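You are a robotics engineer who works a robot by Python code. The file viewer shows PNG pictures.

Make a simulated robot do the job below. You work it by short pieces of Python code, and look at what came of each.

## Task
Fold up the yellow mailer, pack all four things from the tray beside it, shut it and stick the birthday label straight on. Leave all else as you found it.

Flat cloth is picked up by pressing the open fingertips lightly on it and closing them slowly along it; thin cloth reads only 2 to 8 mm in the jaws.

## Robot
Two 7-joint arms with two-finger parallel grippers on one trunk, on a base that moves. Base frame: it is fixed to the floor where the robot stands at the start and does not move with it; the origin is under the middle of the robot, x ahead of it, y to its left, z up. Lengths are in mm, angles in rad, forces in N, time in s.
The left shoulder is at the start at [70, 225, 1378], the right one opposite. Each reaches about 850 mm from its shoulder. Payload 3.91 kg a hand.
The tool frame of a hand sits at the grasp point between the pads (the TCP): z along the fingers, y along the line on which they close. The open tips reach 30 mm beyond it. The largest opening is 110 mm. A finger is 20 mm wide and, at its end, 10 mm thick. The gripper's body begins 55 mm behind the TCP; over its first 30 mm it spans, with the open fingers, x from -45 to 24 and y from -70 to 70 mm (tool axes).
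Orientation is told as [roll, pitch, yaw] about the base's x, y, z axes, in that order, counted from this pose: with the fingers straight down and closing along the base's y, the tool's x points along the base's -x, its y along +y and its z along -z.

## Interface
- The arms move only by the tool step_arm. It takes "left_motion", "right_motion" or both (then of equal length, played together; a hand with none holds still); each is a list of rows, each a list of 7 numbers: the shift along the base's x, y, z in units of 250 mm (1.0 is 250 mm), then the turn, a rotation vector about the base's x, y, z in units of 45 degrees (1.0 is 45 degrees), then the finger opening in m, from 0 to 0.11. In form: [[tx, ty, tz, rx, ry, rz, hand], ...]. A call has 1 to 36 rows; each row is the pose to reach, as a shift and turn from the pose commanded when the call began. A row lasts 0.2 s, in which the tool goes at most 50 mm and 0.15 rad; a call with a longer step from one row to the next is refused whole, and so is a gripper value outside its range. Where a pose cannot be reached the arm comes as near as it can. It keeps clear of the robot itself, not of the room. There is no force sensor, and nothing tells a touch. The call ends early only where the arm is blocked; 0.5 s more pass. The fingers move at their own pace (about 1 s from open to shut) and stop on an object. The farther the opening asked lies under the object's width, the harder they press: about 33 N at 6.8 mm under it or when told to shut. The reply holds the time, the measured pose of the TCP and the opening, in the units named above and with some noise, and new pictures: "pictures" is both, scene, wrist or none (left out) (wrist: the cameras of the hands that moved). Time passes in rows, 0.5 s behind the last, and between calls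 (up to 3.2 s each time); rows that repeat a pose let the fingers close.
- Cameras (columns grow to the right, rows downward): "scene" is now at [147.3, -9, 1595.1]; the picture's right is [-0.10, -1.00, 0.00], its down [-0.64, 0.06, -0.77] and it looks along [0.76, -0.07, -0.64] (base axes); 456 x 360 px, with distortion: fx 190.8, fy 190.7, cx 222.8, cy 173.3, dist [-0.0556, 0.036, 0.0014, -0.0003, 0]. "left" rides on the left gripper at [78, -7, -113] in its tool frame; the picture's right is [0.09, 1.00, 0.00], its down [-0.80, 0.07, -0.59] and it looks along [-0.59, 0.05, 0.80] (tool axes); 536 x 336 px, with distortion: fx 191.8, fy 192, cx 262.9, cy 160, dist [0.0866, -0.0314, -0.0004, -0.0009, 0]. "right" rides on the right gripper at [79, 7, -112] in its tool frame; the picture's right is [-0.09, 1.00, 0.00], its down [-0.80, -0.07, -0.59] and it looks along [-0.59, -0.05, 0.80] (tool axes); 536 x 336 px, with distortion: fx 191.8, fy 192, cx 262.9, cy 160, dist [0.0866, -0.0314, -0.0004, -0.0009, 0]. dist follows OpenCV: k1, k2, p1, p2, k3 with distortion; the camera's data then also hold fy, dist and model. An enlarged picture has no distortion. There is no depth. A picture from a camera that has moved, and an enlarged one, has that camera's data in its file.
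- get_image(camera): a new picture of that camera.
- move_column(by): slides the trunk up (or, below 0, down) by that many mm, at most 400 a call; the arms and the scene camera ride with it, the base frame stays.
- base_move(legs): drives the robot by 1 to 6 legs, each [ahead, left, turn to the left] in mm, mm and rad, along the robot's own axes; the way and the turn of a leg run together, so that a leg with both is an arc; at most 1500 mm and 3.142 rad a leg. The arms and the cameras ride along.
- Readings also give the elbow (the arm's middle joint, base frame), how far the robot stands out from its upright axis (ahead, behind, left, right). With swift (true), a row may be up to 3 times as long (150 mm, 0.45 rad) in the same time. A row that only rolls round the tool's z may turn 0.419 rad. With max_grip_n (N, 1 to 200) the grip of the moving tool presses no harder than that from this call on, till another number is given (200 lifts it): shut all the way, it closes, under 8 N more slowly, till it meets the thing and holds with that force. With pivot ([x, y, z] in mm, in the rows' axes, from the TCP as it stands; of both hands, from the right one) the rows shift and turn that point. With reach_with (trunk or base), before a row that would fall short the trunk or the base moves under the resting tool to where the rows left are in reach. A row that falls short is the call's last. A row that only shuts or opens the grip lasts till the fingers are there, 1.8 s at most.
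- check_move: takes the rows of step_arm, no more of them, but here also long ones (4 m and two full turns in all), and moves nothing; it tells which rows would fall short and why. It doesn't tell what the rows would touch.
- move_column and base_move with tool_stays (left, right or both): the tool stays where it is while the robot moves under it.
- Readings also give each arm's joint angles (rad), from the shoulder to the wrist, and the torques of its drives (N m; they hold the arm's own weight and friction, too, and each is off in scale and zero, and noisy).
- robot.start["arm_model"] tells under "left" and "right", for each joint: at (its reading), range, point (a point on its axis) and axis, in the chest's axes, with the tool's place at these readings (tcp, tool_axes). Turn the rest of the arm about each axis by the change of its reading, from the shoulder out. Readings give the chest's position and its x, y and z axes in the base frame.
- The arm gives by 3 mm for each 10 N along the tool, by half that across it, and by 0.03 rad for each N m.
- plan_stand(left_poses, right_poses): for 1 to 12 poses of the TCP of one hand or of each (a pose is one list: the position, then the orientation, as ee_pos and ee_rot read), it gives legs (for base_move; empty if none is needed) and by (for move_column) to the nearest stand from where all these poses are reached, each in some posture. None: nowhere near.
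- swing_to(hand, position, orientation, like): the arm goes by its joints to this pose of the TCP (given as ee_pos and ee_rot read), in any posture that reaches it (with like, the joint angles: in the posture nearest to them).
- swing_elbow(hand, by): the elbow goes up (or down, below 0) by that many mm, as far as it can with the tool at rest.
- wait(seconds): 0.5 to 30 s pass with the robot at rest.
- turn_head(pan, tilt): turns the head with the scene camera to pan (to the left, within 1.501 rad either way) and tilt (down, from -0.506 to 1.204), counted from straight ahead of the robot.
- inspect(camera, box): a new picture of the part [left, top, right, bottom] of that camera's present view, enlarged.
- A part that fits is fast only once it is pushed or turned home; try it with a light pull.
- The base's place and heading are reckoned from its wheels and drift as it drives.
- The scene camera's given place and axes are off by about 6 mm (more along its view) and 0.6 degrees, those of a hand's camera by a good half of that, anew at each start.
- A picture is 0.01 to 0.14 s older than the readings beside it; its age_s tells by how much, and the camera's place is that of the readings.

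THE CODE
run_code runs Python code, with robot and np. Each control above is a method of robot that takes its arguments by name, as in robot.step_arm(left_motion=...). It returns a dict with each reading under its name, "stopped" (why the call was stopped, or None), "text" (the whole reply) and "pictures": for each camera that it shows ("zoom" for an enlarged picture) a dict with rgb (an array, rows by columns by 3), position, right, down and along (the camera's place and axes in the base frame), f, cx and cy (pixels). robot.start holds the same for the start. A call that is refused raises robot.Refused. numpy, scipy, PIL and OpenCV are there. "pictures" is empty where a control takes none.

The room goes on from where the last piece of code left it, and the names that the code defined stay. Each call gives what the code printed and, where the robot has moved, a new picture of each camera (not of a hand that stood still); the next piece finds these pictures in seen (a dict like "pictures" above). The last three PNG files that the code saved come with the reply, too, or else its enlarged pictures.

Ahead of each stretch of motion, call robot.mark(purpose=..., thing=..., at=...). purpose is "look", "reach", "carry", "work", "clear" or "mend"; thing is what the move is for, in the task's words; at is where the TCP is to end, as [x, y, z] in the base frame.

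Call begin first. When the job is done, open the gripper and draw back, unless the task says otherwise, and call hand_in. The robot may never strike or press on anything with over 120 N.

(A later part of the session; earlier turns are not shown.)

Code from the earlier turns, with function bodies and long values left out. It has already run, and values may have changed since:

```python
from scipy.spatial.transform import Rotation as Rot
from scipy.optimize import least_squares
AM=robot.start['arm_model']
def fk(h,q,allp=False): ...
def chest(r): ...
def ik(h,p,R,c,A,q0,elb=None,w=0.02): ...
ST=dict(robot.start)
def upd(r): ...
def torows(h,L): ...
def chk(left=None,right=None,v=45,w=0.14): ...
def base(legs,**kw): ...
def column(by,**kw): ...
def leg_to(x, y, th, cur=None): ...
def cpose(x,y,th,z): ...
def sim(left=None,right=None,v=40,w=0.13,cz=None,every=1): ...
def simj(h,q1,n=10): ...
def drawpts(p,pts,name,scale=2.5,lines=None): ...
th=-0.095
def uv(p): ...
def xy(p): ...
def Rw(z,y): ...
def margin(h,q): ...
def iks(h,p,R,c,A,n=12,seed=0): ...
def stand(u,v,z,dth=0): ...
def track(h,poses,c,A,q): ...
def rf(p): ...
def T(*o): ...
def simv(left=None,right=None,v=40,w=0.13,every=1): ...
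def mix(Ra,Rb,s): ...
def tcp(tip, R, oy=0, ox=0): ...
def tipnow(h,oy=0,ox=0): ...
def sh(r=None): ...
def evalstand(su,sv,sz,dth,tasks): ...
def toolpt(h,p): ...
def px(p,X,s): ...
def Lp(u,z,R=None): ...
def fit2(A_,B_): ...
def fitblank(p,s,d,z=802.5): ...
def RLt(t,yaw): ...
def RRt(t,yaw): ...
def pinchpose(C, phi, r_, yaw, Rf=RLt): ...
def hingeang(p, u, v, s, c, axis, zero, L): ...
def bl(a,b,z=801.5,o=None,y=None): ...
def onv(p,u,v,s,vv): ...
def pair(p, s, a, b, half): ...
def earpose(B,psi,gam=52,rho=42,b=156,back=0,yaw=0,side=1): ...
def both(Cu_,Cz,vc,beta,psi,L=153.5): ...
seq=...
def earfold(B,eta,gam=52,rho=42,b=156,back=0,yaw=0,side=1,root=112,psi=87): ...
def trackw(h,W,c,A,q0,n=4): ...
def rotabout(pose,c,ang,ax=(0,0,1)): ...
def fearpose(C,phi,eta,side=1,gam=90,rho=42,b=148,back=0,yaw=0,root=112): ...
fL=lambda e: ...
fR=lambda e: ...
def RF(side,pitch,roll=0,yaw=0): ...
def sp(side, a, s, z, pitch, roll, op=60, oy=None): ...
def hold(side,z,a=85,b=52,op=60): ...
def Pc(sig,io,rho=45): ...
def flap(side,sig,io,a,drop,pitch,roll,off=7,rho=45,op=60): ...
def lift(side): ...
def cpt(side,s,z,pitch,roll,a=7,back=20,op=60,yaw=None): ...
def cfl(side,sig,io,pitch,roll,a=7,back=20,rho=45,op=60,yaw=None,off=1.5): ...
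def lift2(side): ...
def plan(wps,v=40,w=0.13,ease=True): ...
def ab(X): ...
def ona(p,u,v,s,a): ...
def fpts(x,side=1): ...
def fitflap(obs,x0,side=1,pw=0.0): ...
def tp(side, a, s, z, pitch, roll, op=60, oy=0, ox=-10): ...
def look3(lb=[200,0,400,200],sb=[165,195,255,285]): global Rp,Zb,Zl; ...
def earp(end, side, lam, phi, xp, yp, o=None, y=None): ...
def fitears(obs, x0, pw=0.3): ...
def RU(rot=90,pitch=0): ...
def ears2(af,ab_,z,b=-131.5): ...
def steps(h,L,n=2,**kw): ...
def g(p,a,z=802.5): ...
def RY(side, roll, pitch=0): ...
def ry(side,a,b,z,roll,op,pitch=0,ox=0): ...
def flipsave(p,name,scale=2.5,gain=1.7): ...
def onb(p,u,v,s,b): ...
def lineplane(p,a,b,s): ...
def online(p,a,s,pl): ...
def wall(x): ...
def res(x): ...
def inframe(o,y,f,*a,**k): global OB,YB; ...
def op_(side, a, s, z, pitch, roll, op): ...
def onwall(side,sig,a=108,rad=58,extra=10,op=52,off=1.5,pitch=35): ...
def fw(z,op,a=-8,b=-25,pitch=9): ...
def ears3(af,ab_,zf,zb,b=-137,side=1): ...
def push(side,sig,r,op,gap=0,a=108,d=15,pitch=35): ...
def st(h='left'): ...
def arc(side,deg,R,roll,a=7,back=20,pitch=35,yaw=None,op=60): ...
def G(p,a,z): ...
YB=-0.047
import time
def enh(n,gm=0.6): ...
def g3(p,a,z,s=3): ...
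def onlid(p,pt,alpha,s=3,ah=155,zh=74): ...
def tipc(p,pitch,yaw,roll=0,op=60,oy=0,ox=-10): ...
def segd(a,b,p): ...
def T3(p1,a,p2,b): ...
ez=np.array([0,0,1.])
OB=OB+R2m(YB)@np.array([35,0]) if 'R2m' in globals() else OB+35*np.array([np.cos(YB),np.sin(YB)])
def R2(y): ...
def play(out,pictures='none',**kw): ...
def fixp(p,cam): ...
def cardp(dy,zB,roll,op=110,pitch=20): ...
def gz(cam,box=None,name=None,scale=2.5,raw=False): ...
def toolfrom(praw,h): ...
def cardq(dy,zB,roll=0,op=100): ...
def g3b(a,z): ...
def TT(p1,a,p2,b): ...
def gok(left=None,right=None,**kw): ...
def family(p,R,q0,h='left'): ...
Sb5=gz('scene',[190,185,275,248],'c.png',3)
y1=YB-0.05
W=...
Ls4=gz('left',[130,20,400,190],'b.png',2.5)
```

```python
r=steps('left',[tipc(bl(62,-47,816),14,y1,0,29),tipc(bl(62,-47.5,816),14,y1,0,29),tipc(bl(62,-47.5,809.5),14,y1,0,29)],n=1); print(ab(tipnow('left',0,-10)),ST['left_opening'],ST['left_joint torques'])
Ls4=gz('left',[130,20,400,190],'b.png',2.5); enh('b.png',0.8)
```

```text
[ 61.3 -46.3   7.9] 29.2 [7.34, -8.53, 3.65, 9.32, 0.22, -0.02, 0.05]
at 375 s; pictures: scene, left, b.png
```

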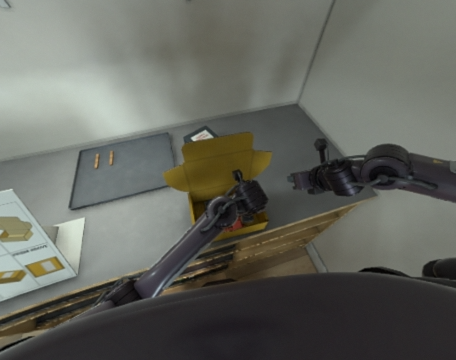

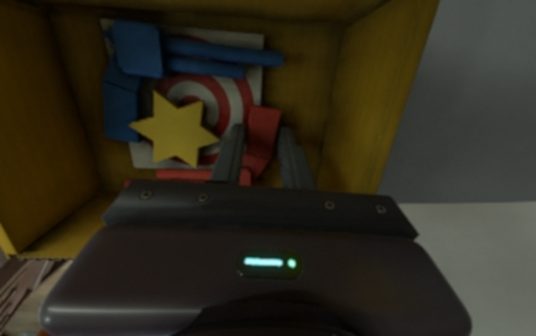

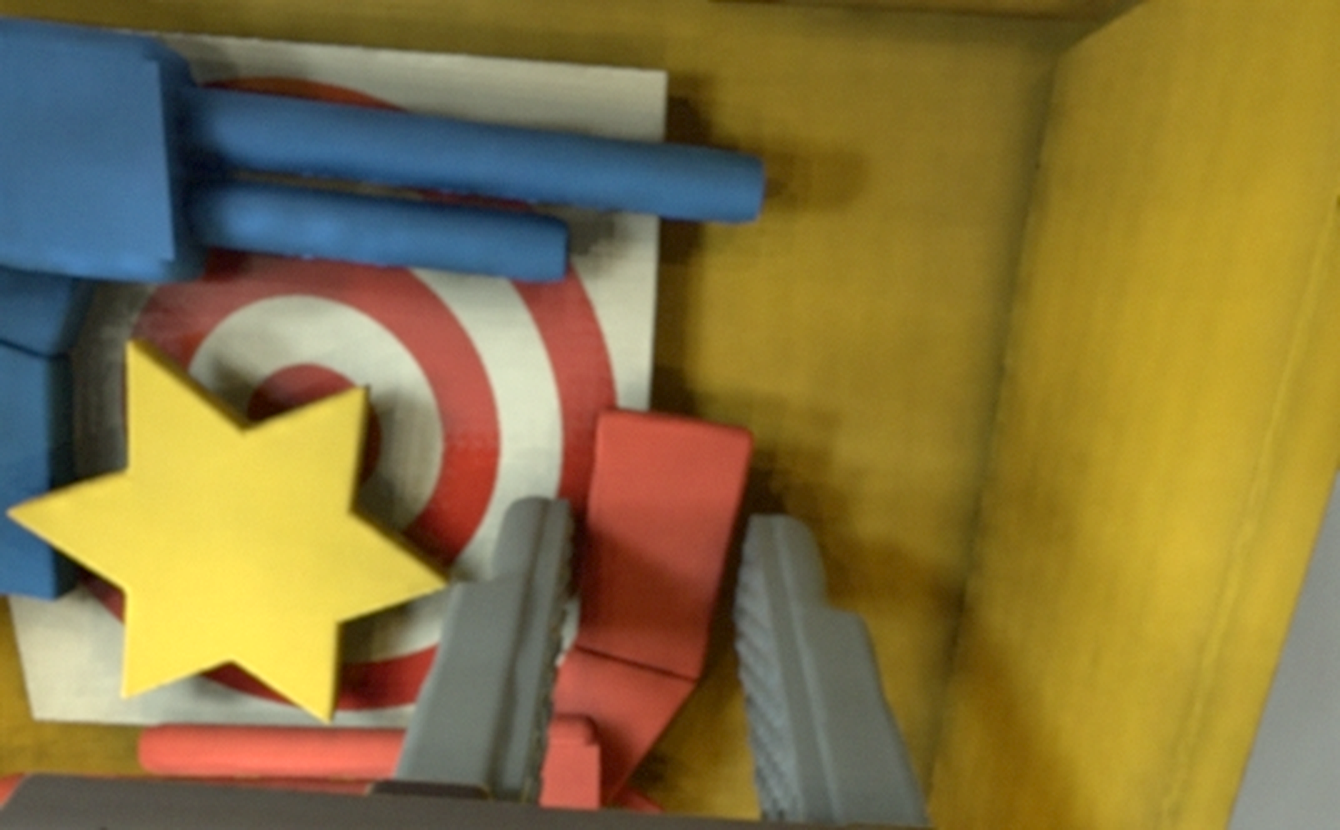

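```python
for n,a,z in [('short far L',(160,727),812),('short far R',(400,730),813),('card nl',(35,718),808.5),('butt',(602,410),815),('butt',(752,431),815),('neckL',(577,646),814),('neckR',(700,680),814),('star',(332,722),815),('star',(122,698),818),('star',(448,583),814),('long far',(10,778),811)]:
    print(n,ab(g(Ls4,a,z)))
Rr=gz('right',[0,100,140,260],'c.png',2.5); enh('c.png',0.7)
Ls5=gz('left',[60,130,260,260],'a.png',2.5); enh('a.png',0.7)
```

```text
short far L [36.8 40.1 11. ]
short far R [38.  -2.6 12. ]
card nl [36.3 64.1  7.5]
butt [ 94.9 -37.8  14. ]
butt [ 92.6 -61.3  14. ]
neckL [ 55.3 -34.1  13. ]
neckR [ 49.7 -55.6  13. ]
star [40.1  8.6 14. ]
star [45.  42.5 17. ]
star [ 65.9 -12.6  13. ]
long far [25.2 69.4 10. ]
at 375 s; pictures: c.png, a.png
```

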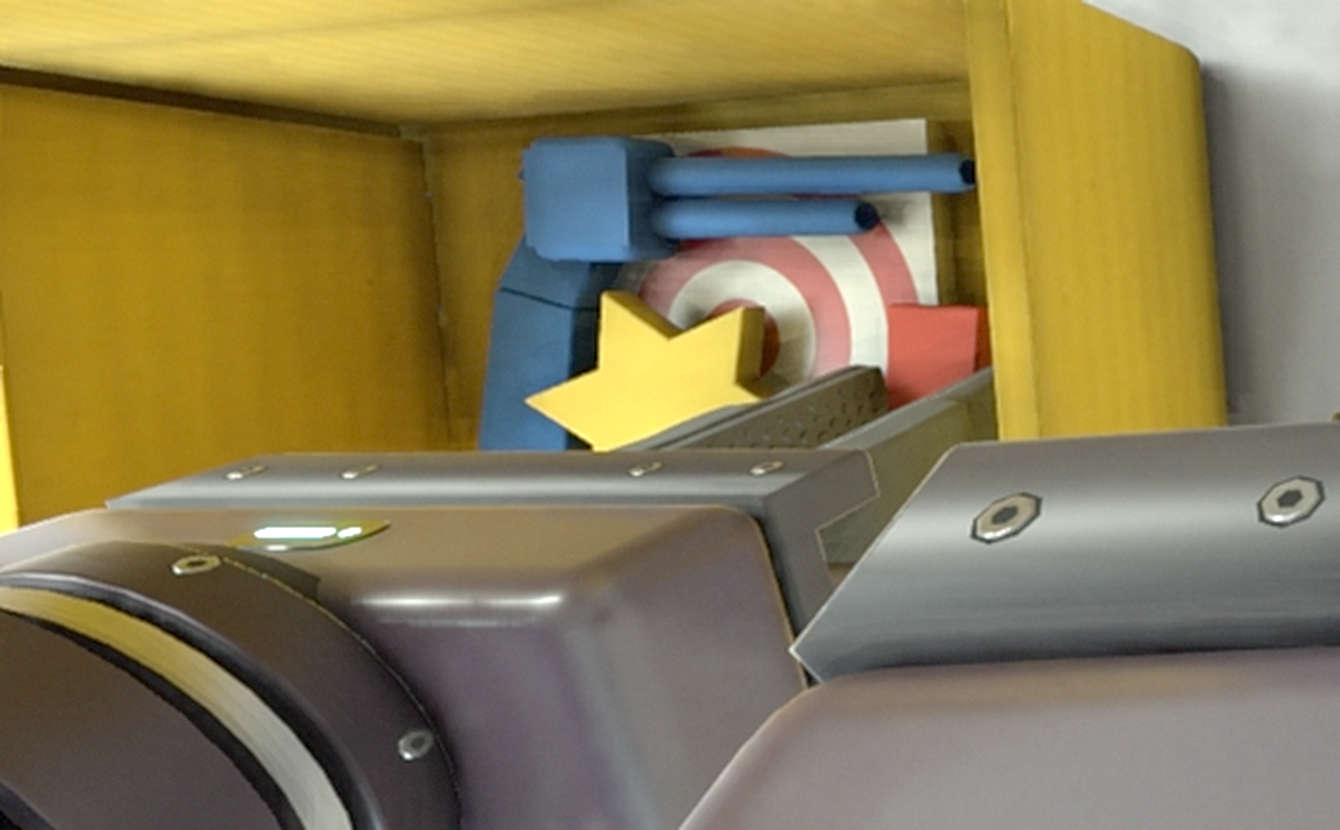

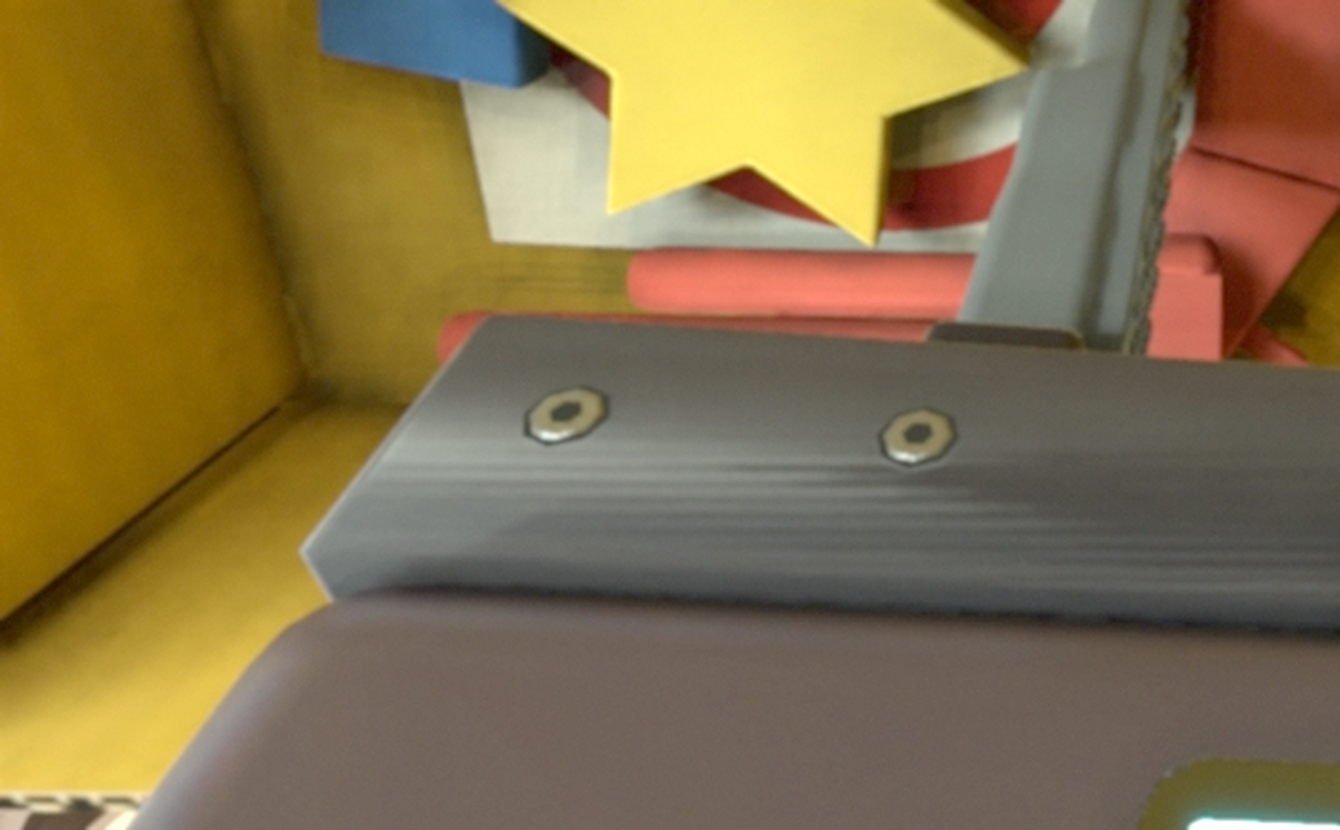

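```python
robot.mark(purpose='clear',thing='yellow mailer',at=list(tipc(bl(70,0,897),18,YB,0,30)[0]))
r=gok(left=[tipc(bl(62,-47.5,822),14,y1,0,29),tipc(bl(63,-45,850),15,y1,0,29),tipc(bl(68,-10,897),18,YB,0,29)],v=30); sh(r)
Ls4=gz('left',[185,50,365,195],'a.png',2.5); enh('a.png',0.8)
LH=dict(a=155.,z=75.5,b0=-1.0,w=99.5,L=149.)
def lidf(al):
    ea=xy(bl(1,0,0))-xy(bl(0,0,0)); eb=xy(bl(0,1,0))-xy(bl(0,0,0)); t=np.radians(al)
    return xy(bl(LH['a'],LH['b0'],801+LH['z'])),-np.cos(t)*ea+np.sin(t)*ez,-np.sin(t)*ea-np.cos(t)*ez,eb
def mk(tip,z,x,op,oy=0,ox=0):
    R=np.stack([x,np.cross(z,x),z],1); return (tip-R@np.array([ox,oy,30.]),R,op/1000)
def wing(sg,al,f,op,back=0,beta=58,s=95,r=41):
    H0,es,en,eb=lidf(al); f=np.radians(f); be=np.radians(beta); er=sg*eb*np.cos(f)+en*np.sin(f)
    z=-(np.cos(be)*er+np.sin(be)*es); x=-np.sin(be)*er+np.cos(be)*es
    return mk(H0+sg*LH['w']*eb+s*es+r*er-back*z,z,x,op)
def tuck(sg,al,f,op,back=0,gam=8,r=40,b=80,cam=1):
    H0,es,en,eb=lidf(al); f=np.radians(f); ga=np.radians(gam); et=es*np.cos(f)+en*np.sin(f)
    z=-(sg*eb*np.cos(ga)+et*np.sin(ga)); x=cam*(et*np.cos(ga)-sg*eb*np.sin(ga))
    return mk(H0+LH['L']*es+r*et+sg*b*eb-back*z,z,x,op)
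for su,sv,cz in ((725,200,1380),):
    c,A=stand(su,sv,cz,YB)
    for h,sg in (('left',1),('right',-1)):
        print(h,'wing start postures')
        p=wing(sg,95,0,30); S=iks(h,p[0],p[1],c,A,n=10)
        for q,pts in S[:5]: print('   ',np.round(q,2).tolist(),uv(pts[3]).round(0))
        p=wing(sg,38,96,30); S=iks(h,p[0],p[1],c,A,n=10); print(' end')
        for q,pts in S[:5]: print('   ',np.round(q,2).tolist(),uv(pts[3]).round(0),uv(pts[5]).round(0))
print(AM['right']['range'])
```

```text
4 rows: every row is in reach
l tcp [1207.17  171.58  929.3 ] tip [1216.31  171.11  900.73] open 29.2 err [-0.49  1.92  0.68] rot err [-0.75  4.2  -1.9 ] elb [1014.27  468.12  954.3 ]
   q [0.23, -0.03, -0.878, 1.937, -0.274, -1.937, -1.929] tau [8.22, -7.75, 3.11, 8.67, 0.21, -0.15, 0.13]
r tcp [1221.22  -63.44  929.8 ] tip [1238.43  -64.06  905.23] open 29.8 err [0.37 0.34 0.  ] rot err [0. 0. 0.] elb [ 856.78 -241.62 1235.  ]
   q [0.719, 1.583, -1.114, 2.32, -0.679, -0.555, -1.196] tau [7.97, 8.62, 6.12, 2.12, 1.1, -0.12, -0.1]
t 376.0 chest [ 840.98  286.87 1239.5 ] out [453.0, 265.0, 287.0, 596.0]
left wing start postures
    [1.19, 0.51, -1.34, 0.86, -1.3, 0.29, -2.83] [1066.  538. 1286.]
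    [0.61, -0.25, 0.38, 1.15, 0.43, -1.88, 1.02] [ 986.  346. 1153.]
    [0.63, -0.21, 0.29, 1.1, 0.69, -1.89, 0.82] [ 993.  355. 1155.]
    [0.61, -0.3, 0.55, 1.18, -0.05, -1.87, 1.39] [ 984.  335. 1155.]
    [1.51, -0.16, 2.26, 0.77, 1.44, 0.05, -0.63] [1101.  377. 1350.]
 end
    [-0.22, 0.19, -0.84, 1.41, 0.93, 0.19, -2.73] [ 757.  465. 1087.] [981. 273. 926.]
    [0.05, 0.32, -1.28, 1.33, 1.25, -0.09, -2.5] [ 830.  498. 1091.] [981. 273. 926.]
    [0.97, 0.07, -2.37, 1.33, -1.26, -1.92, 0.65] [1047.  417. 1201.] [981. 272. 926.]
    [0.22, 0.35, -1.56, 1.28, 1.4, -0.3, -2.39] [ 874.  503. 1099.] [981. 273. 926.]
    [1.09, 0.04, -2.54, 1.44, -0.81, -1.84, 0.32] [1064.  410. 1228.] [981. 272. 926.]
right wing start postures
    [1.19, 0.51, -1.34, 0.86, -1.3, 0.29, -2.82] [1033. -168. 1285.]
    [0.61, -0.25, 0.37, 1.15, 0.43, -1.88, 1.03] [ 971.   31. 1153.]
    [0.61, -0.28, 0.46, 1.18, 0.18, -1.87, 1.22] [ 969.   38. 1153.]
    [0.63, -0.22, 0.29, 1.1, 0.7, -1.89, 0.82] [ 977.   23. 1155.]
    [0.62, -0.31, 0.58, 1.18, -0.16, -1.87, 1.47] [ 971.   45. 1156.]
 end
    [-0.22, 0.18, -0.84, 1.41, 0.93, 0.19, -2.73] [ 733.  -65. 1087.] [973. 107. 926.]
    [0.05, 0.32, -1.28, 1.32, 1.25, -0.09, -2.5] [ 802. -104. 1090.] [973. 107. 926.]
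    [0.97, 0.06, -2.37, 1.32, -1.26, -1.92, 0.64] [1025.  -44. 1201.] [973. 107. 926.]
    [0.22, 0.34, -1.56, 1.27, 1.41, -0.3, -2.4] [ 845. -113. 1099.] [973. 107. 926.]
    [1.09, 0.03, -2.54, 1.44, -0.8, -1.84, 0.31] [1043.  -39. 1228.] [973. 107. 926.]
[[-1.15192, 2.96706], [-0.40143, 2.56563], [-2.56563, 2.56563], [0.03491, 2.51327], [-1.46608, 1.46608], [-2.00713, 2.00713], [-3.00197, 3.00197]]
at 376 s; pictures: scene, left, a.png
```

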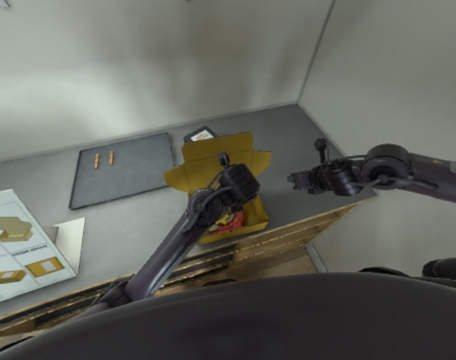

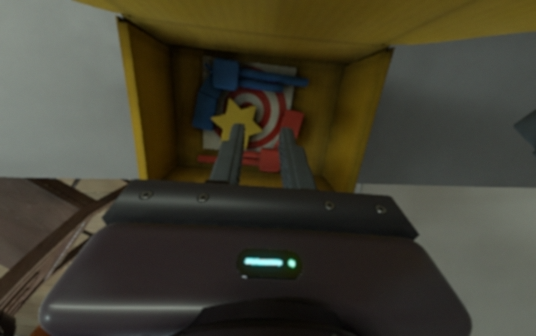

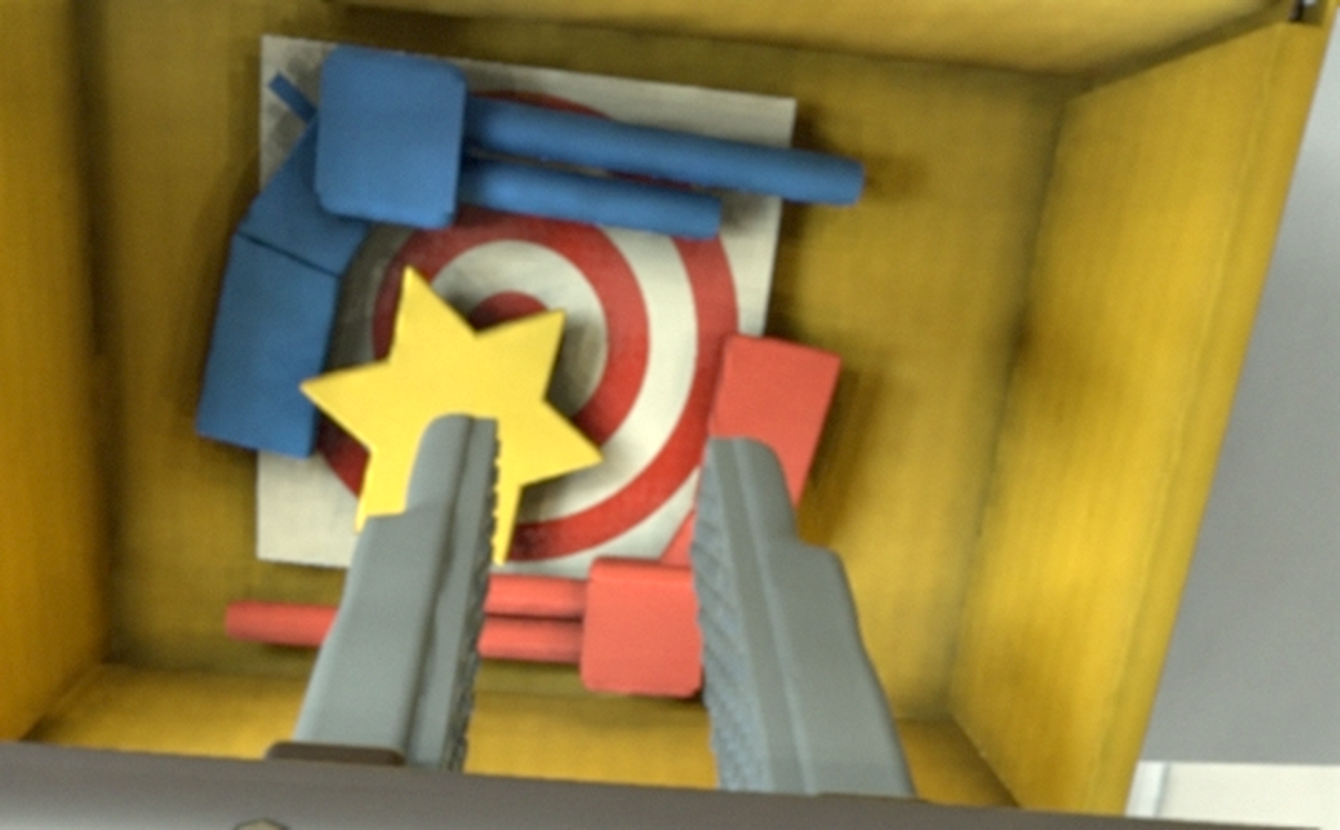

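```python
def emul(poses,su,sv,cz,dth):
    c1,A1=stand(su,sv,cz,dth); c0,A0=chest(ST); Q=A0@A1.T
    return [(c0+Q@(p[0]-c1),Q@p[1],p[2]) for p in poses]
def chkrows(left=None,right=None):
    kw={}
    n=max(len(L) for L in (left,right) if L)
    for h,L in (('left',left),('right',right)):
        if L: kw[h+'_motion']=torows(h,list(L)+[L[-1]]*(n-len(L)))
    try: return robot.check_move(**kw)['text']
    except Exception as e: return 'REFUSED '+str(e)
def wing(sg,al,f,op,back=0,beta=58,s=95,r=41,cam=1):
    H0,es,en,eb=lidf(al); f=np.radians(f); be=np.radians(beta); er=sg*eb*np.cos(f)+en*np.sin(f)
    z=-(np.cos(be)*er+np.sin(be)*es); x=cam*(-np.sin(be)*er+np.cos(be)*es)
    return mk(H0+sg*LH['w']*eb+s*es+r*er-back*z,z,x,op)
def wseq(sg,cam,beta=58): return [wing(sg,95,0,30,60,beta,cam=cam),wing(sg,95,0,30,0,beta,cam=cam)]+[wing(sg,al,f,0,0,beta,cam=cam) for al,f in ((94,24),(92,48),(89,72),(85,96),(70,96),(55,96),(38,96))]
def best(h,seq,c,A,seeds=8):
    res=[]
    for q,pts in iks(h,seq[0][0],seq[0][1],c,A,n=seeds):
        q0=q.copy(); m=margin(h,q); ok=True; Q=[q]; emin=[uv(pts[3])]
        for pa,pb in zip(seq[:-1],seq[1:]):
            for s in (0.5,1):
                q,e,er,pts=ik(h,pa[0]+(pb[0]-pa[0])*s,mix(pa[1],pb[1],s),c,A,q)
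                if e>1 or er>.01: ok=False
                m=min(m,margin(h,q)); Q.append(q); emin.append(uv(pts[3]))
        Q=np.array(Q)
        if ok: res.append((m,Q[:,1].min(),q0,q,np.abs(np.diff(Q,axis=0)).max(),np.array(emin)))
    return sorted(res,key=lambda o:-o[0])
for su,cz in ((735,1380),(735,1250)):
  c,A=stand(su,215,cz,YB)
  for cam in (1,-1):
    for h,sg in (('left',1),('right',-1)):
        R_=best(h,wseq(sg,cam),c,A); print(su,cz,'cam',cam,h,len(R_))
        for m,q2,qa,qb,jump,E in R_[:3]: print('    m %.2f q2min %.2f jump %.2f'%(m,q2,jump),np.round(qa,2).tolist(),np.round(qb,2).tolist(),'elb v',E[:,1].min().round(),E[:,1].max().round())
```

```text
735 1380 cam 1 left 1
    m 0.03 q2min 0.02 jump 0.52 [1.2, 0.59, -1.19, 0.97, -1.44, 0.21, -2.8] [1.08, 0.02, -2.54, 1.45, -0.71, -1.85, 0.22] elb v 419.0 633.0
735 1380 cam 1 right 1
    m 0.03 q2min 0.07 jump 0.80 [1.23, 0.63, -1.25, 0.94, -1.44, 0.27, -2.85] [1.08, 0.07, -2.54, 1.47, -0.84, -1.87, 0.36] elb v -240.0 -35.0
735 1380 cam -1 left 0
735 1380 cam -1 right 0
735 1250 cam 1 left 0
735 1250 cam 1 right 0
735 1250 cam -1 left 0
735 1250 cam -1 right 0
at 376 s; pictures: none, as the robot has not moved
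```

```python
print({k:(np.round(v,2).tolist() if k!='range' else 0) for k,v in AM['left'].items()})
c,A=stand(735,215,1380,YB)
def fam(h,p,R,c,A,seeds=14):
    out=[]
    for q,pts in iks(h,p,R,c,A,n=seeds): out.append((q,uv(pts[3])))
    return out
seq=wseq(1,-1)
for i in (1,3,5,8):
    print(i)
    for q,e in fam('left',seq[i][0],seq[i][1],c,A)[:7]: print('    ',np.round(q,2).tolist(),e.round(0))
```

```text
Traceback (most recent call last):
  File "code233", line 1, in <module>
    print({k:(np.round(v,2).tolist() if k!='range' else 0) for k,v in AM['left'].items()})
              ~~~~~~~~^^^^^
numpy._core._exceptions._UFuncOutputCastingError: Cannot cast ufunc 'multiply' output from dtype('float64') to dtype('bool') with casting rule 'same_kind'
at 376 s; pictures: none, as the robot has not moved
```

```python
print(AM['left'])
c,A=stand(735,215,1380,YB)
def fam(h,p,R,c,A,seeds=14):
    out=[]
    for q,pts in iks(h,p,R,c,A,n=seeds): out.append((q,uv(pts[3])))
    return out
seq=wseq(1,-1)
for i in (1,3,5,8):
    print(i)
    for q,e in fam('left',seq[i][0],seq[i][1],c,A)[:7]: print('    ',np.round(q,2).tolist(),e.round(0))
```

```text
{'at': [1.68913, 0.5702, -1.75598, 1.42611, -1.46241, 0.11275, 2.42391], 'range': [[-1.15192, 2.96706], [-0.40143, 2.56563], [-2.56563, 2.56563], [0.03491, 2.51327], [-1.46608, 1.46608], [-2.00713, 2.00713], [-3.00197, 3.00197]], 'point': [[63.1, 155.3, 0.5], [63.1, 225.3, 0.5], [138.3, 273.9, 9.8], [324.7, 370.7, 29.2], [528.9, 172.6, 2.7], [535.9, 178.1, -71.7], [536.4, 178.1, -126.7]], 'axis': [[0.0, -1.0, 0.0002], [-0.123, 0.0002, 0.9924], [-0.8354, -0.5398, -0.1034], [0.0223, 0.1548, -0.9877], [-0.7475, -0.6534, -0.1193], [-0.6575, 0.7534, -0.0063], [-0.0093, 0.0003, 1.0]], 'slides': [False, False, False, False, False, False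, False], 'tcp': [537.7, 178.1, -261.7], 'tool_axes': [[-1.0, 0.0001, -0.0093], [0.0001, 1.0, -0.0003], [0.0093, -0.0003, -1.0]]}
1
     [1.48, 0.56, -2.0, 1.13, -0.8, 0.62, 0.77] [1085.  567. 1351.]
     [1.24, 0.55, -1.5, 1.0, -1.18, 0.36, 0.46] [1075.  564. 1298.]
     [0.56, -0.31, 0.43, 1.23, 0.18, -1.87, -1.9] [ 982.  345. 1148.]
     [0.64, -0.36, 0.73, 1.18, -0.6, -1.89, -1.32] [ 995.  334. 1162.]
     [1.04, 0.46, -0.98, 0.86, -1.44, 0.0, 0.25] [1065.  545. 1251.]
     [1.52, -0.23, 2.23, 0.86, 1.44, -0.0, 2.49] [1108.  369. 1355.]
3
     [1.15, 0.87, -1.55, 1.76, -0.76, -0.31, 1.51] [1016.  644. 1296.]
     [0.86, 0.84, -1.17, 1.74, -0.9, -0.41, 1.37] [ 994.  639. 1247.]
     [0.64, 0.75, -0.87, 1.72, -1.02, -0.51, 1.26] [ 973.  624. 1206.]
     [0.45, 0.6, -0.56, 1.69, -1.16, -0.66, 1.11] [ 950.  592. 1161.]
     [0.31, 0.38, -0.25, 1.66, -1.3, -0.86, 0.94] [ 926.  537. 1119.]
     [0.23, -0.03, 0.15, 1.63, -1.44, -1.21, 0.61] [ 903.  427. 1093.]
     [0.15, -0.37, 0.37, 1.73, -0.97, -1.47, -0.13] [ 873.  332. 1105.]
5
     [0.21, 0.37, -0.92, 1.86, 0.66, -1.31, 0.42] [ 893.  528. 1105.]
     [0.46, 0.56, -0.98, 1.87, -0.51, -1.32, 1.66] [ 950.  576. 1151.]
     [0.28, 0.48, -0.94, 1.89, 0.24, -1.34, 0.88] [ 910.  557. 1122.]
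     [0.35, 0.53, -0.94, 1.89, -0.14, -1.34, 1.26] [ 926.  570. 1135.]
     [0.68, 0.58, -1.14, 1.83, -0.9, -1.25, 2.15] [ 994.  577. 1184.]
     [0.01, -0.02, -0.65, 1.81, 1.07, -1.08, -0.37] [ 835.  419. 1081.]
     [-0.13, -0.37, -0.4, 1.82, 1.02, -0.86, -0.74] [ 794.  321. 1104.]
8
     [-0.28, 0.11, -0.77, 1.42, 0.87, 0.26, 0.33] [ 750.  460. 1088.]
     [-0.41, -0.04, -0.51, 1.47, 0.57, 0.39, 0.12] [ 712.  419. 1099.]
     [-0.08, 0.25, -1.11, 1.35, 1.15, 0.05, 0.53] [ 805.  493. 1085.]
     [0.92, 0.06, -2.3, 1.3, -1.32, -1.98, -2.49] [1047.  429. 1189.]
     [-0.53, -0.37, -0.09, 1.51, -0.02, 0.47, -0.29] [ 688.  332. 1129.]
at 376 s; pictures: none, as the robot has not moved
```

```python
def tseq(sg,cam,gam=8): return [tuck(sg,95,0,30,55,gam,cam=cam),tuck(sg,95,0,30,0,gam,cam=cam)]+[tuck(sg,95,f,0,0,gam,cam=cam) for f in (35,70,100,130,70)]+[tuck(sg,95,70,30,50,gam,cam=cam)]
import itertools
for su,cz in ((735,1380),(780,1380),(735,1250)):
    for h,sg in (('left',1),('right',-1)):
        for cam in (1,-1):
            t=chkrows(**{h:emul(wseq(sg,cam),su,215,cz,YB)}); print(su,cz,h,'wing cam',cam,t[:150])
        for cam in (1,-1):
            t=chkrows(**{h:emul(tseq(sg,cam),su,215,cz,YB)}); print(su,cz,h,'tuck cam',cam,t[:150])
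```

```text
735 1380 left wing cam 1 left hand would fall short: row 1, 2, 3, 4, 5 (row 1: the arm would meet the robot's body; short by 205.0 mm and 1.1 rad; another posture of the arm r
735 1380 left wing cam -1 left hand would fall short: row 1, 2, 3, 4, 5, 6 (row 1: the arm would meet the robot's body; short by 146.0 mm and 0.803 rad; another posture of the 
735 1380 left tuck cam 1 left hand would fall short: row 1 (row 1: the arm would meet the robot's body; short by 205.0 mm and 1.309 rad; another posture of the arm reaches the
735 1380 left tuck cam -1 left hand would fall short: row 1, 2, 3, 4, 5, 6, 7, 8 (row 1: the arm would meet the robot's body; short by 219.0 mm and 1.658 rad; another posture o
735 1380 right wing cam 1 right hand would fall short: row 6, 7, 8, 9 (row 6: the arm would meet the other arm; short by 25.0 mm and 0.419 rad; another posture of the arm reach
735 1380 right wing cam -1 right hand would fall short: row 6, 7, 8, 9 (row 6: the arm would meet the other arm; short by 20.0 mm and 4.573 rad; another posture of the arm reach
735 1380 right tuck cam 1 right hand would fall short: row 6, 7 (row 6: joint 5, 7 at its end (1 is at the shoulder); short by 8.0 mm and 0.244 rad; another posture of the arm 
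735 1380 right tuck cam -1 every row is in reach
780 1380 left wing cam 1 left hand would fall short: row 1, 2, 3, 4, 5, 8, 9 (row 1: the arm would meet the robot's body; short by 198.0 mm and 1.152 rad; another posture of t
780 1380 left wing cam -1 left hand would fall short: row 1, 2, 3, 4, 5, 6, 7 (row 1: the arm would meet the robot's body; short by 143.0 mm and 0.873 rad; another posture of t
780 1380 left tuck cam 1 left hand would fall short: row 1, 5, 6 (row 1: the arm would meet the robot's body; short by 181.0 mm and 1.292 rad; another posture of the arm reach
780 1380 left tuck cam -1 left hand would fall short: row 1, 2, 3, 4, 5, 6, 7, 8 (row 1: the arm would meet the robot's body; short by 191.0 mm and 1.606 rad; another posture o
780 1380 right wing cam 1 right hand would fall short: row 5, 6, 7, 8, 9 (row 5: the arm would meet the other arm; short by 3.0 mm and 0.052 rad; another posture of the arm rea
780 1380 right wing cam -1 right hand would fall short: row 6, 7, 8, 9 (row 6: the arm would meet the other arm; short by 29.0 mm and 5.899 rad; another posture of the arm reach
780 1380 right tuck cam 1 right hand would fall short: row 5, 6, 7 (row 5: joint 3, 7 at its end (1 is at the shoulder); short by 2.0 mm and 0.052 rad; another posture of the a
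780 1380 right tuck cam -1 every row is in reach
735 1250 left wing cam 1 left hand would fall short: row 1, 2, 3, 4, 5, 9 (row 1: the arm would meet the robot's body; short by 225.0 mm and 1.134 rad; another posture of the 
735 1250 left wing cam -1 left hand would fall short: row 1, 2, 3, 4, 5, 6, 7, 8, 9 (row 1: joint 6 at its end (1 is at the shoulder); short by 261.0 mm and 1.379 rad; another 
735 1250 left tuck cam 1 left hand would fall short: row 1, 2, 3, 4, 5, 6 (row 1: the arm would meet the robot's body; short by 236.0 mm and 1.379 rad; another posture of the 
735 1250 left tuck cam -1 left hand would fall short: row 1, 2, 3, 4, 5, 6, 7, 8 (row 1: joint 6 at its end (1 is at the shoulder); short by 264.0 mm and 1.815 rad; another pos
735 1250 right wing cam 1 right hand would fall short: row 6, 7, 8, 9 (row 6: the arm would meet the other arm; short by 8.0 mm and 0.122 rad; another posture of the arm reache
735 1250 right wing cam -1 right hand would fall short: row 6, 7, 8, 9 (row 6: the arm would meet the other arm; short by 5.0 mm and 1.134 rad; another posture of the arm reache
735 1250 right tuck cam 1 right hand would fall short: row 6, 7 (row 6: joint 3, 7 at its end (1 is at the shoulder); short by 22.0 mm and 0.628 rad; another posture of the arm
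735 1250 right tuck cam -1 every row is in reach
at 376 s; pictures: scene
```

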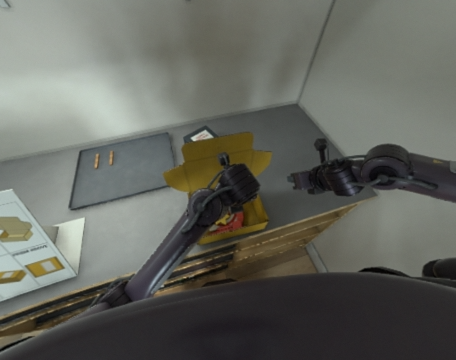

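```python
def swfam(h,p,R,c,A,q0,sw):
    lo,hi=np.array(AM[h]['range']).T; pc=A.T@(np.array(p)-c); Rc=A.T@R; out=[]; q=np.array(q0)
    for q3 in sw:
        def f(q):
            a,T_=fk(h,q); return np.concatenate([a-pc,300*Rot.from_matrix(T_@Rc.T).as_rotvec(),[(q[2]-q3)*300]])
        best_=None
        for s0 in ([q] if out and out[-1] is not None else [q,np.array([0.4,0.5,q3,1.5,0,-0.5,-2.2]),np.array([0.4,0.5,q3,1.5,0,-0.5,0.8])]):
            s=least_squares(f,np.clip(s0,lo+.02,hi-.02),bounds=(lo+.01,hi-.01),max_nfev=40)
            if np.linalg.norm(s.fun)<0.5 and abs(s.x[5])<1.57: best_=s.x; break
        out.append(best_)
        if best_ is not None: q=best_
    return out
def mrg(q,h='left'):
    lo,hi=np.array(AM[h]['range']).T; lo=lo.copy(); hi=hi.copy(); lo[1]=-0.13; lo[5]=-1.57; hi[5]=1.57
    return min((q-lo).min(),(hi-q).min())
sched=((95,0),(87,32),(78,64),(70,92),(55,96),(38,96))
sw=np.arange(-0.5,-2.2,-0.2)
t0=time.time()
for su,cz,beta in ((725,1420,58),(700,1420,58),(725,1330,58),(725,1420,50)):
    c,A=stand(su,205,cz,YB); print(su,cz,beta)
    for cam in (1,):
        for al,f in sched:
            p=wing(1,al,f,0,0,beta,cam=cam); F=swfam('left',p[0],p[1],c,A,[0.4,0.5,-1,1.5,0,-0.5,-2.2],sw)
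            print('  ',al,f,' '.join('  -- ' if q is None else '%5.2f'%mrg(q) for q in F), np.round(max((q for q in F if q is not None),key=mrg,default=np.zeros(1)),2).tolist())
print(time.time()-t0)
```

```text
725 1420 58
   95 0   --    --    --    --   0.06  0.18  0.31  0.46  0.47 [1.43, 0.48, -2.1, 0.98, -0.68, 0.7, -2.37]
   87 32  0.39  0.48  0.57  0.65  0.73  0.82  0.87  0.67  0.47 [1.16, 0.87, -1.7, 1.6, -0.56, -0.09, -2.01]
   78 64  0.34  0.56  0.66  0.66  0.66  0.66  0.66  0.65  0.47 [0.25, 0.78, -0.9, 1.86, -0.19, -0.76, -2.27]
   70 92   --    --   0.19  0.37  0.54  0.58  0.52  0.45  0.40 [0.47, 0.63, -1.5, 1.76, 0.77, -0.99, -2.28]
   55 96   --   0.07  0.21  0.33  0.37  0.28  0.21  0.15  0.11 [0.13, 0.42, -1.3, 1.54, 1.1, -0.5, -2.56]
   38 96  0.09  0.19  0.26  0.32  0.21  0.12  0.04   --    --  [-0.03, 0.19, -1.1, 1.13, 1.14, 0.1, -2.47]
700 1420 58
   95 0   --    --    --    --    --    --   0.14  0.35  0.47 [1.4, 0.37, -2.1, 0.78, -0.73, 0.79, -2.43]
   87 32  0.38  0.46  0.54  0.63  0.71  0.80  0.87  0.67  0.47 [1.18, 0.81, -1.7, 1.5, -0.58, -0.03, -2.02]
   78 64  0.37  0.59  0.73  0.73  0.73  0.73  0.73  0.67  0.47 [0.32, 0.74, -0.9, 1.78, -0.25, -0.73, -2.24]
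   70 92   --   0.05  0.26  0.46  0.64  0.58  0.52  0.47  0.43 [0.36, 0.58, -1.3, 1.71, 0.67, -0.93, -2.35]
   55 96   --   0.10  0.25  0.37  0.42  0.35  0.29  0.25  0.23 [0.19, 0.42, -1.3, 1.49, 1.05, -0.53, -2.51]
   38 96  0.09  0.18  0.25  0.30  0.24  0.16  0.09  0.03   --  [0.03, 0.17, -1.1, 1.08, 1.11, 0.07, -2.44]
725 1330 58
   95 0   --    --    --    --   0.10  0.21  0.34  0.50  0.47 [1.54, 0.59, -1.9, 1.14, -0.97, 0.62, -2.44]
   87 32  0.17  0.29  0.39  0.48  0.57  0.65  0.74  0.67  0.47 [1.37, 0.96, -1.7, 1.78, -0.73, -0.06, -1.86]
   78 64  0.46  0.46  0.45  0.45  0.45  0.45  0.45  0.45  0.44 [0.13, 0.66, -0.5, 2.06, -0.61, -0.94, -2.18]
   70 92  0.02  0.01   --   0.14  0.36  0.38  0.32  0.28  0.35 [0.58, 0.71, -1.5, 2.02, 0.83, -1.19, -2.38]
   55 96  0.03   --    --   0.10  0.19  0.14  0.04   --    --  [0.17, 0.5, -1.3, 1.85, 1.23, -0.65, -2.81]
   38 96   --   0.06  0.18  0.28  0.18  0.06   --    --    --  [-0.08, 0.35, -1.1, 1.58, 1.14, -0.05, -2.72]
725 1420 50
   95 0   --    --    --    --    --   0.11  0.28  0.46  0.47 [1.38, 0.52, -2.1, 0.95, -0.55, 0.81, -2.35]
   87 32  0.40  0.50  0.60  0.68  0.76  0.84  0.87  0.67  0.47 [1.09, 0.93, -1.7, 1.61, -0.38, -0.01, -2.08]
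   78 64  0.23  0.41  0.55  0.66  0.66  0.67  0.67  0.67  0.47 [0.8, 0.92, -1.7, 1.85, 0.21, -0.64, -2.03]
   70 92   --    --   0.16  0.29  0.42  0.46  0.42  0.41  0.43 [0.38, 0.56, -1.5, 1.68, 1.01, -0.81, -2.46]
   55 96   --   0.11  0.25  0.36  0.29  0.19  0.11  0.03   --  [-0.03, 0.3, -1.1, 1.43, 1.07, -0.19, -2.64]
   38 96  0.04  0.11  0.16  0.19  0.09  0.01   --    --    --  [0.01, 0.06, -1.1, 0.85, 1.27, 0.27, -2.32]
13.814030408859253
at 376 s; pictures: none, as the robot has not moved
```

```python
Lref=gz('left',None); Rref=gz('right',None)
robot.mark(purpose='reach',thing='yellow mailer, lid flaps',at=list(tuck(-1,95,0,30)[0]))
r=column(165,tool_stays='both'); sh(r); print(r['stopped'])
tgt=xy([722,205,0]); leg=leg_to(tgt[0],tgt[1],th+YB); print(leg)
r=base([leg],tool_stays='both'); sh(r); print(r['stopped'],ST['robot x, y, heading'])
L20=gz('left',None,'a.png'); R20=gz('right',None,'b.png')
```

```text
l tcp [1208.38  172.6   928.5 ] tip [1217.52  172.13  899.93] open 29.2 err [0. 0. 0.] rot err [0. 0. 0.] elb [1030.35  515.46 1118.9 ]
   q [0.278, 0.14, -1.077, 1.609, -0.274, -1.485, -1.709] tau [7.78, -5.83, 4.95, 9.7, 0.36, -0.22, 0.05]
r tcp [1221.41  -63.33  928.9 ] tip [1238.62  -63.94  904.33] open 29.8 err [0. 0. 0.] rot err [0. 0. 0.] elb [ 890.55 -231.27 1317.1 ]
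   q [0.476, 1.29, -1.356, 1.937, -0.091, -0.59, -1.644] tau [9.02, 9.9, 5.11, 3.79, 1.11, 0.18, -0.03]
t 379.0 chest [ 841.25  287.19 1404.3 ] out [453.0, 265.0, 316.0, 580.0]
None
[-106.98697875950877, -90.88633672764502, 0.088]
l tcp [1204.79  169.15  930.  ] tip [1214.1   168.68  901.49] open 29.2 err [0. 0. 0.] rot err [0. 0. 0.] elb [ 912.52  443.76 1126.  ]
   q [0.335, 0.115, -0.782, 1.449, -0.468, -1.354, -1.902] tau [10.3, -4.63, 4.47, 9.6, 0.49, -0.15, 0.13]
r tcp [1217.26  -66.13  929.3 ] tip [1234.39  -66.64  904.68] open 29.8 err [0. 0. 0.] rot err [0. 0. 0.] elb [ 875.43 -271.78 1263.8 ]
   q [0.595, 1.007, -1.253, 1.742, -0.339, -0.723, -1.51] tau [12.67, 7.32, 6.4, 3.71, 1.28, 0.18, -0.08]
t 382.7 chest [ 724.68  202.25 1403.8 ] out [545.0, 265.0, 318.0, 544.0]
None [737.7, 134.7, -0.13]
at 383 s; pictures: scene, left, a.png, b.png
```

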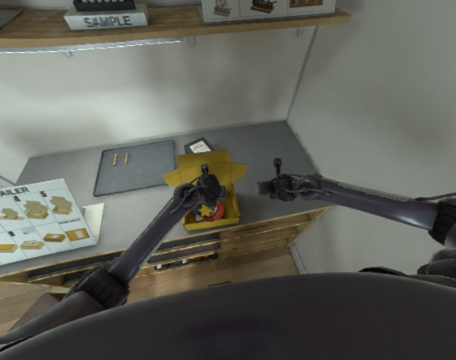

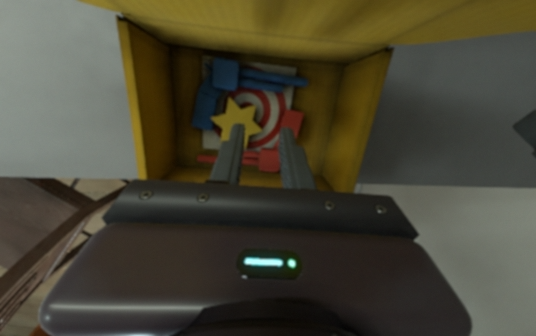

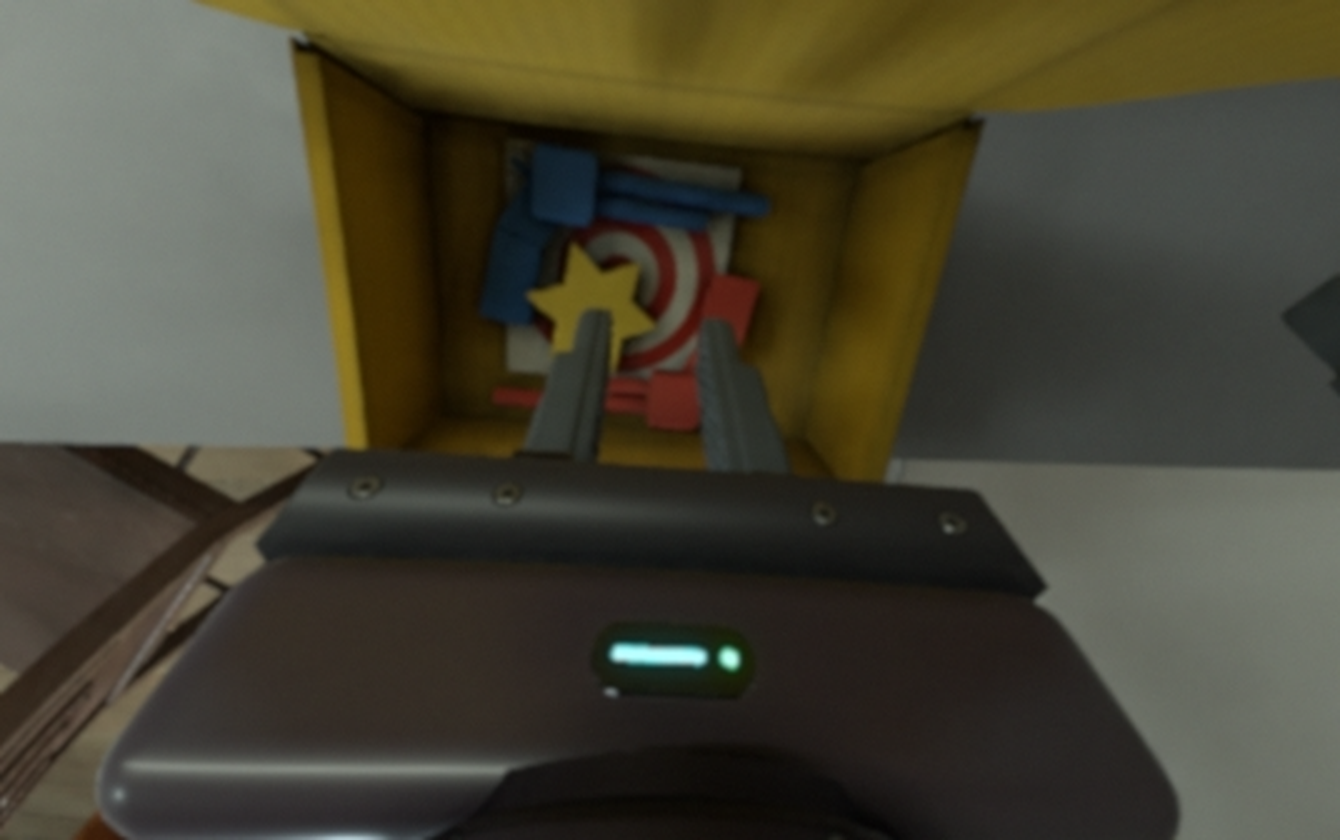

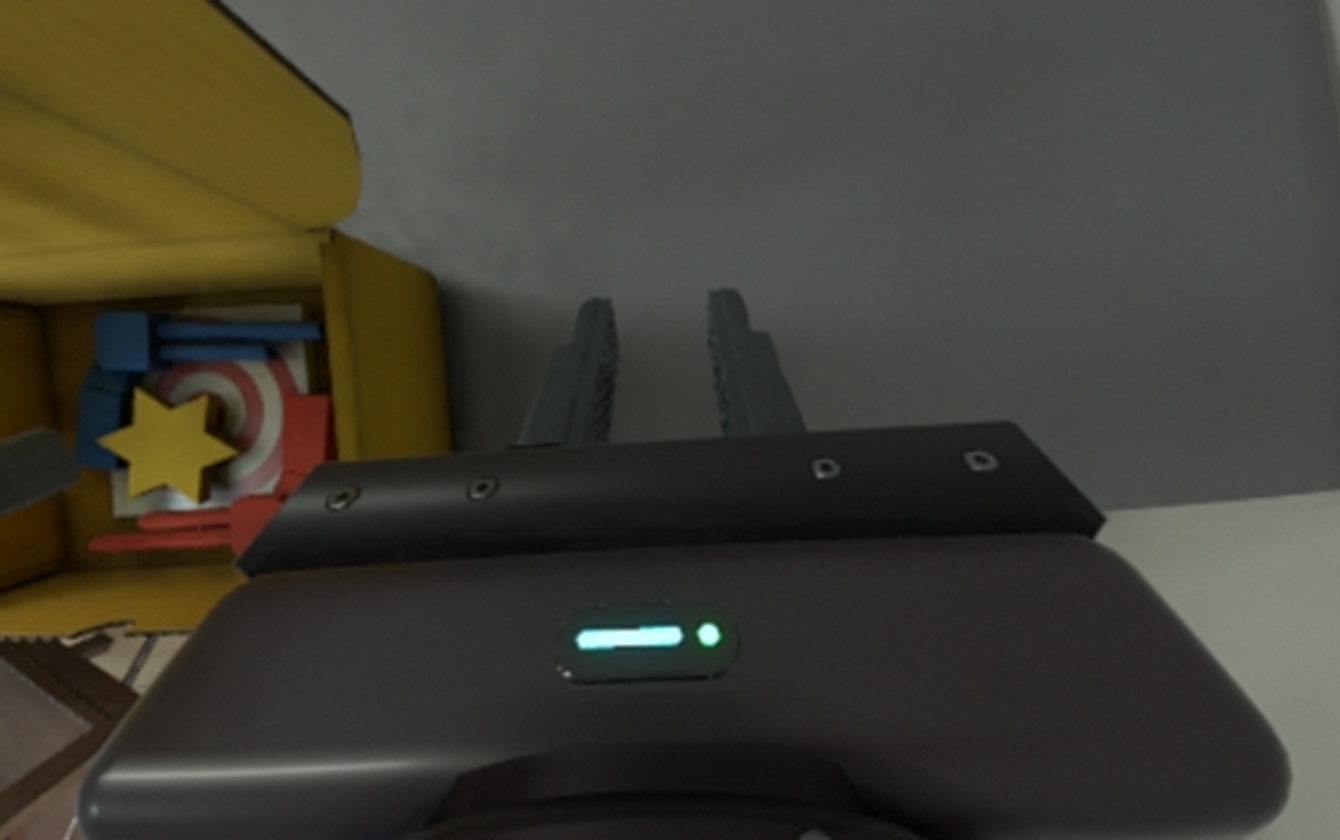

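```python
print('before',[ab(g(Lref,a,875)).tolist() for a in [(293,43),(983,121)]],'now',[ab(g(L20,a,875)).tolist() for a in [(293,43),(983,121)]], 'R',ab(g(R20,(336,231),875)))
OB=OB+np.array([-3.6,-3.2])
print('now',[ab(g(L20,a,875)).tolist() for a in [(293,43),(983,121)]], 'R',ab(g(R20,(336,231),875)))
Zl5=gz('scene',[155,140,260,240],'c.png',3)
def wseq(sg,cam=1,beta=58): return [wing(sg,95,0,30,60,beta,cam=cam),wing(sg,95,0,30,0,beta,cam=cam)]+[wing(sg,al,f,0,0,beta,cam=cam) for al,f in ((91,16),(87,32),(82,48),(78,64),(74,78),(70,92),(62,96),(55,96),(46,96),(38,96))]
preL=[tipc(bl(70,120,905),25,YB,5,30),tipc(bl(90,220,960),25,YB-0.5,15,30)]
tsR=[tuck(-1,95,0,36,55,cam=-1),tuck(-1,95,0,36,0,cam=-1)]+[tuck(-1,95,f,0,0,cam=-1) for f in (35,70,100,130,85)]+[tuck(-1,95,80,36,50,cam=-1)]
print(chkrows(left=preL+wseq(1)[:2]))
print(chkrows(right=tsR))
n=len(tsR)
print(chkrows(left=preL+[wseq(1)[0]]*(n-2)+wseq(1),right=tsR+wseq(-1)))
```

```text
before [[153.2, 110.1, 74.0], [152.2, -111.6, 74.0]] now [[151.3, 107.5, 74.0], [151.4, -114.3, 74.0]] R [ 155.7 -114.3   74. ]
now [[154.8, 110.9, 74.0], [154.8, -110.9, 74.0]] R [ 159.2 -110.9   74. ]
every row is in reach
every row is in reach
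every row is in reach
at 383 s; pictures: scene, c.png
```

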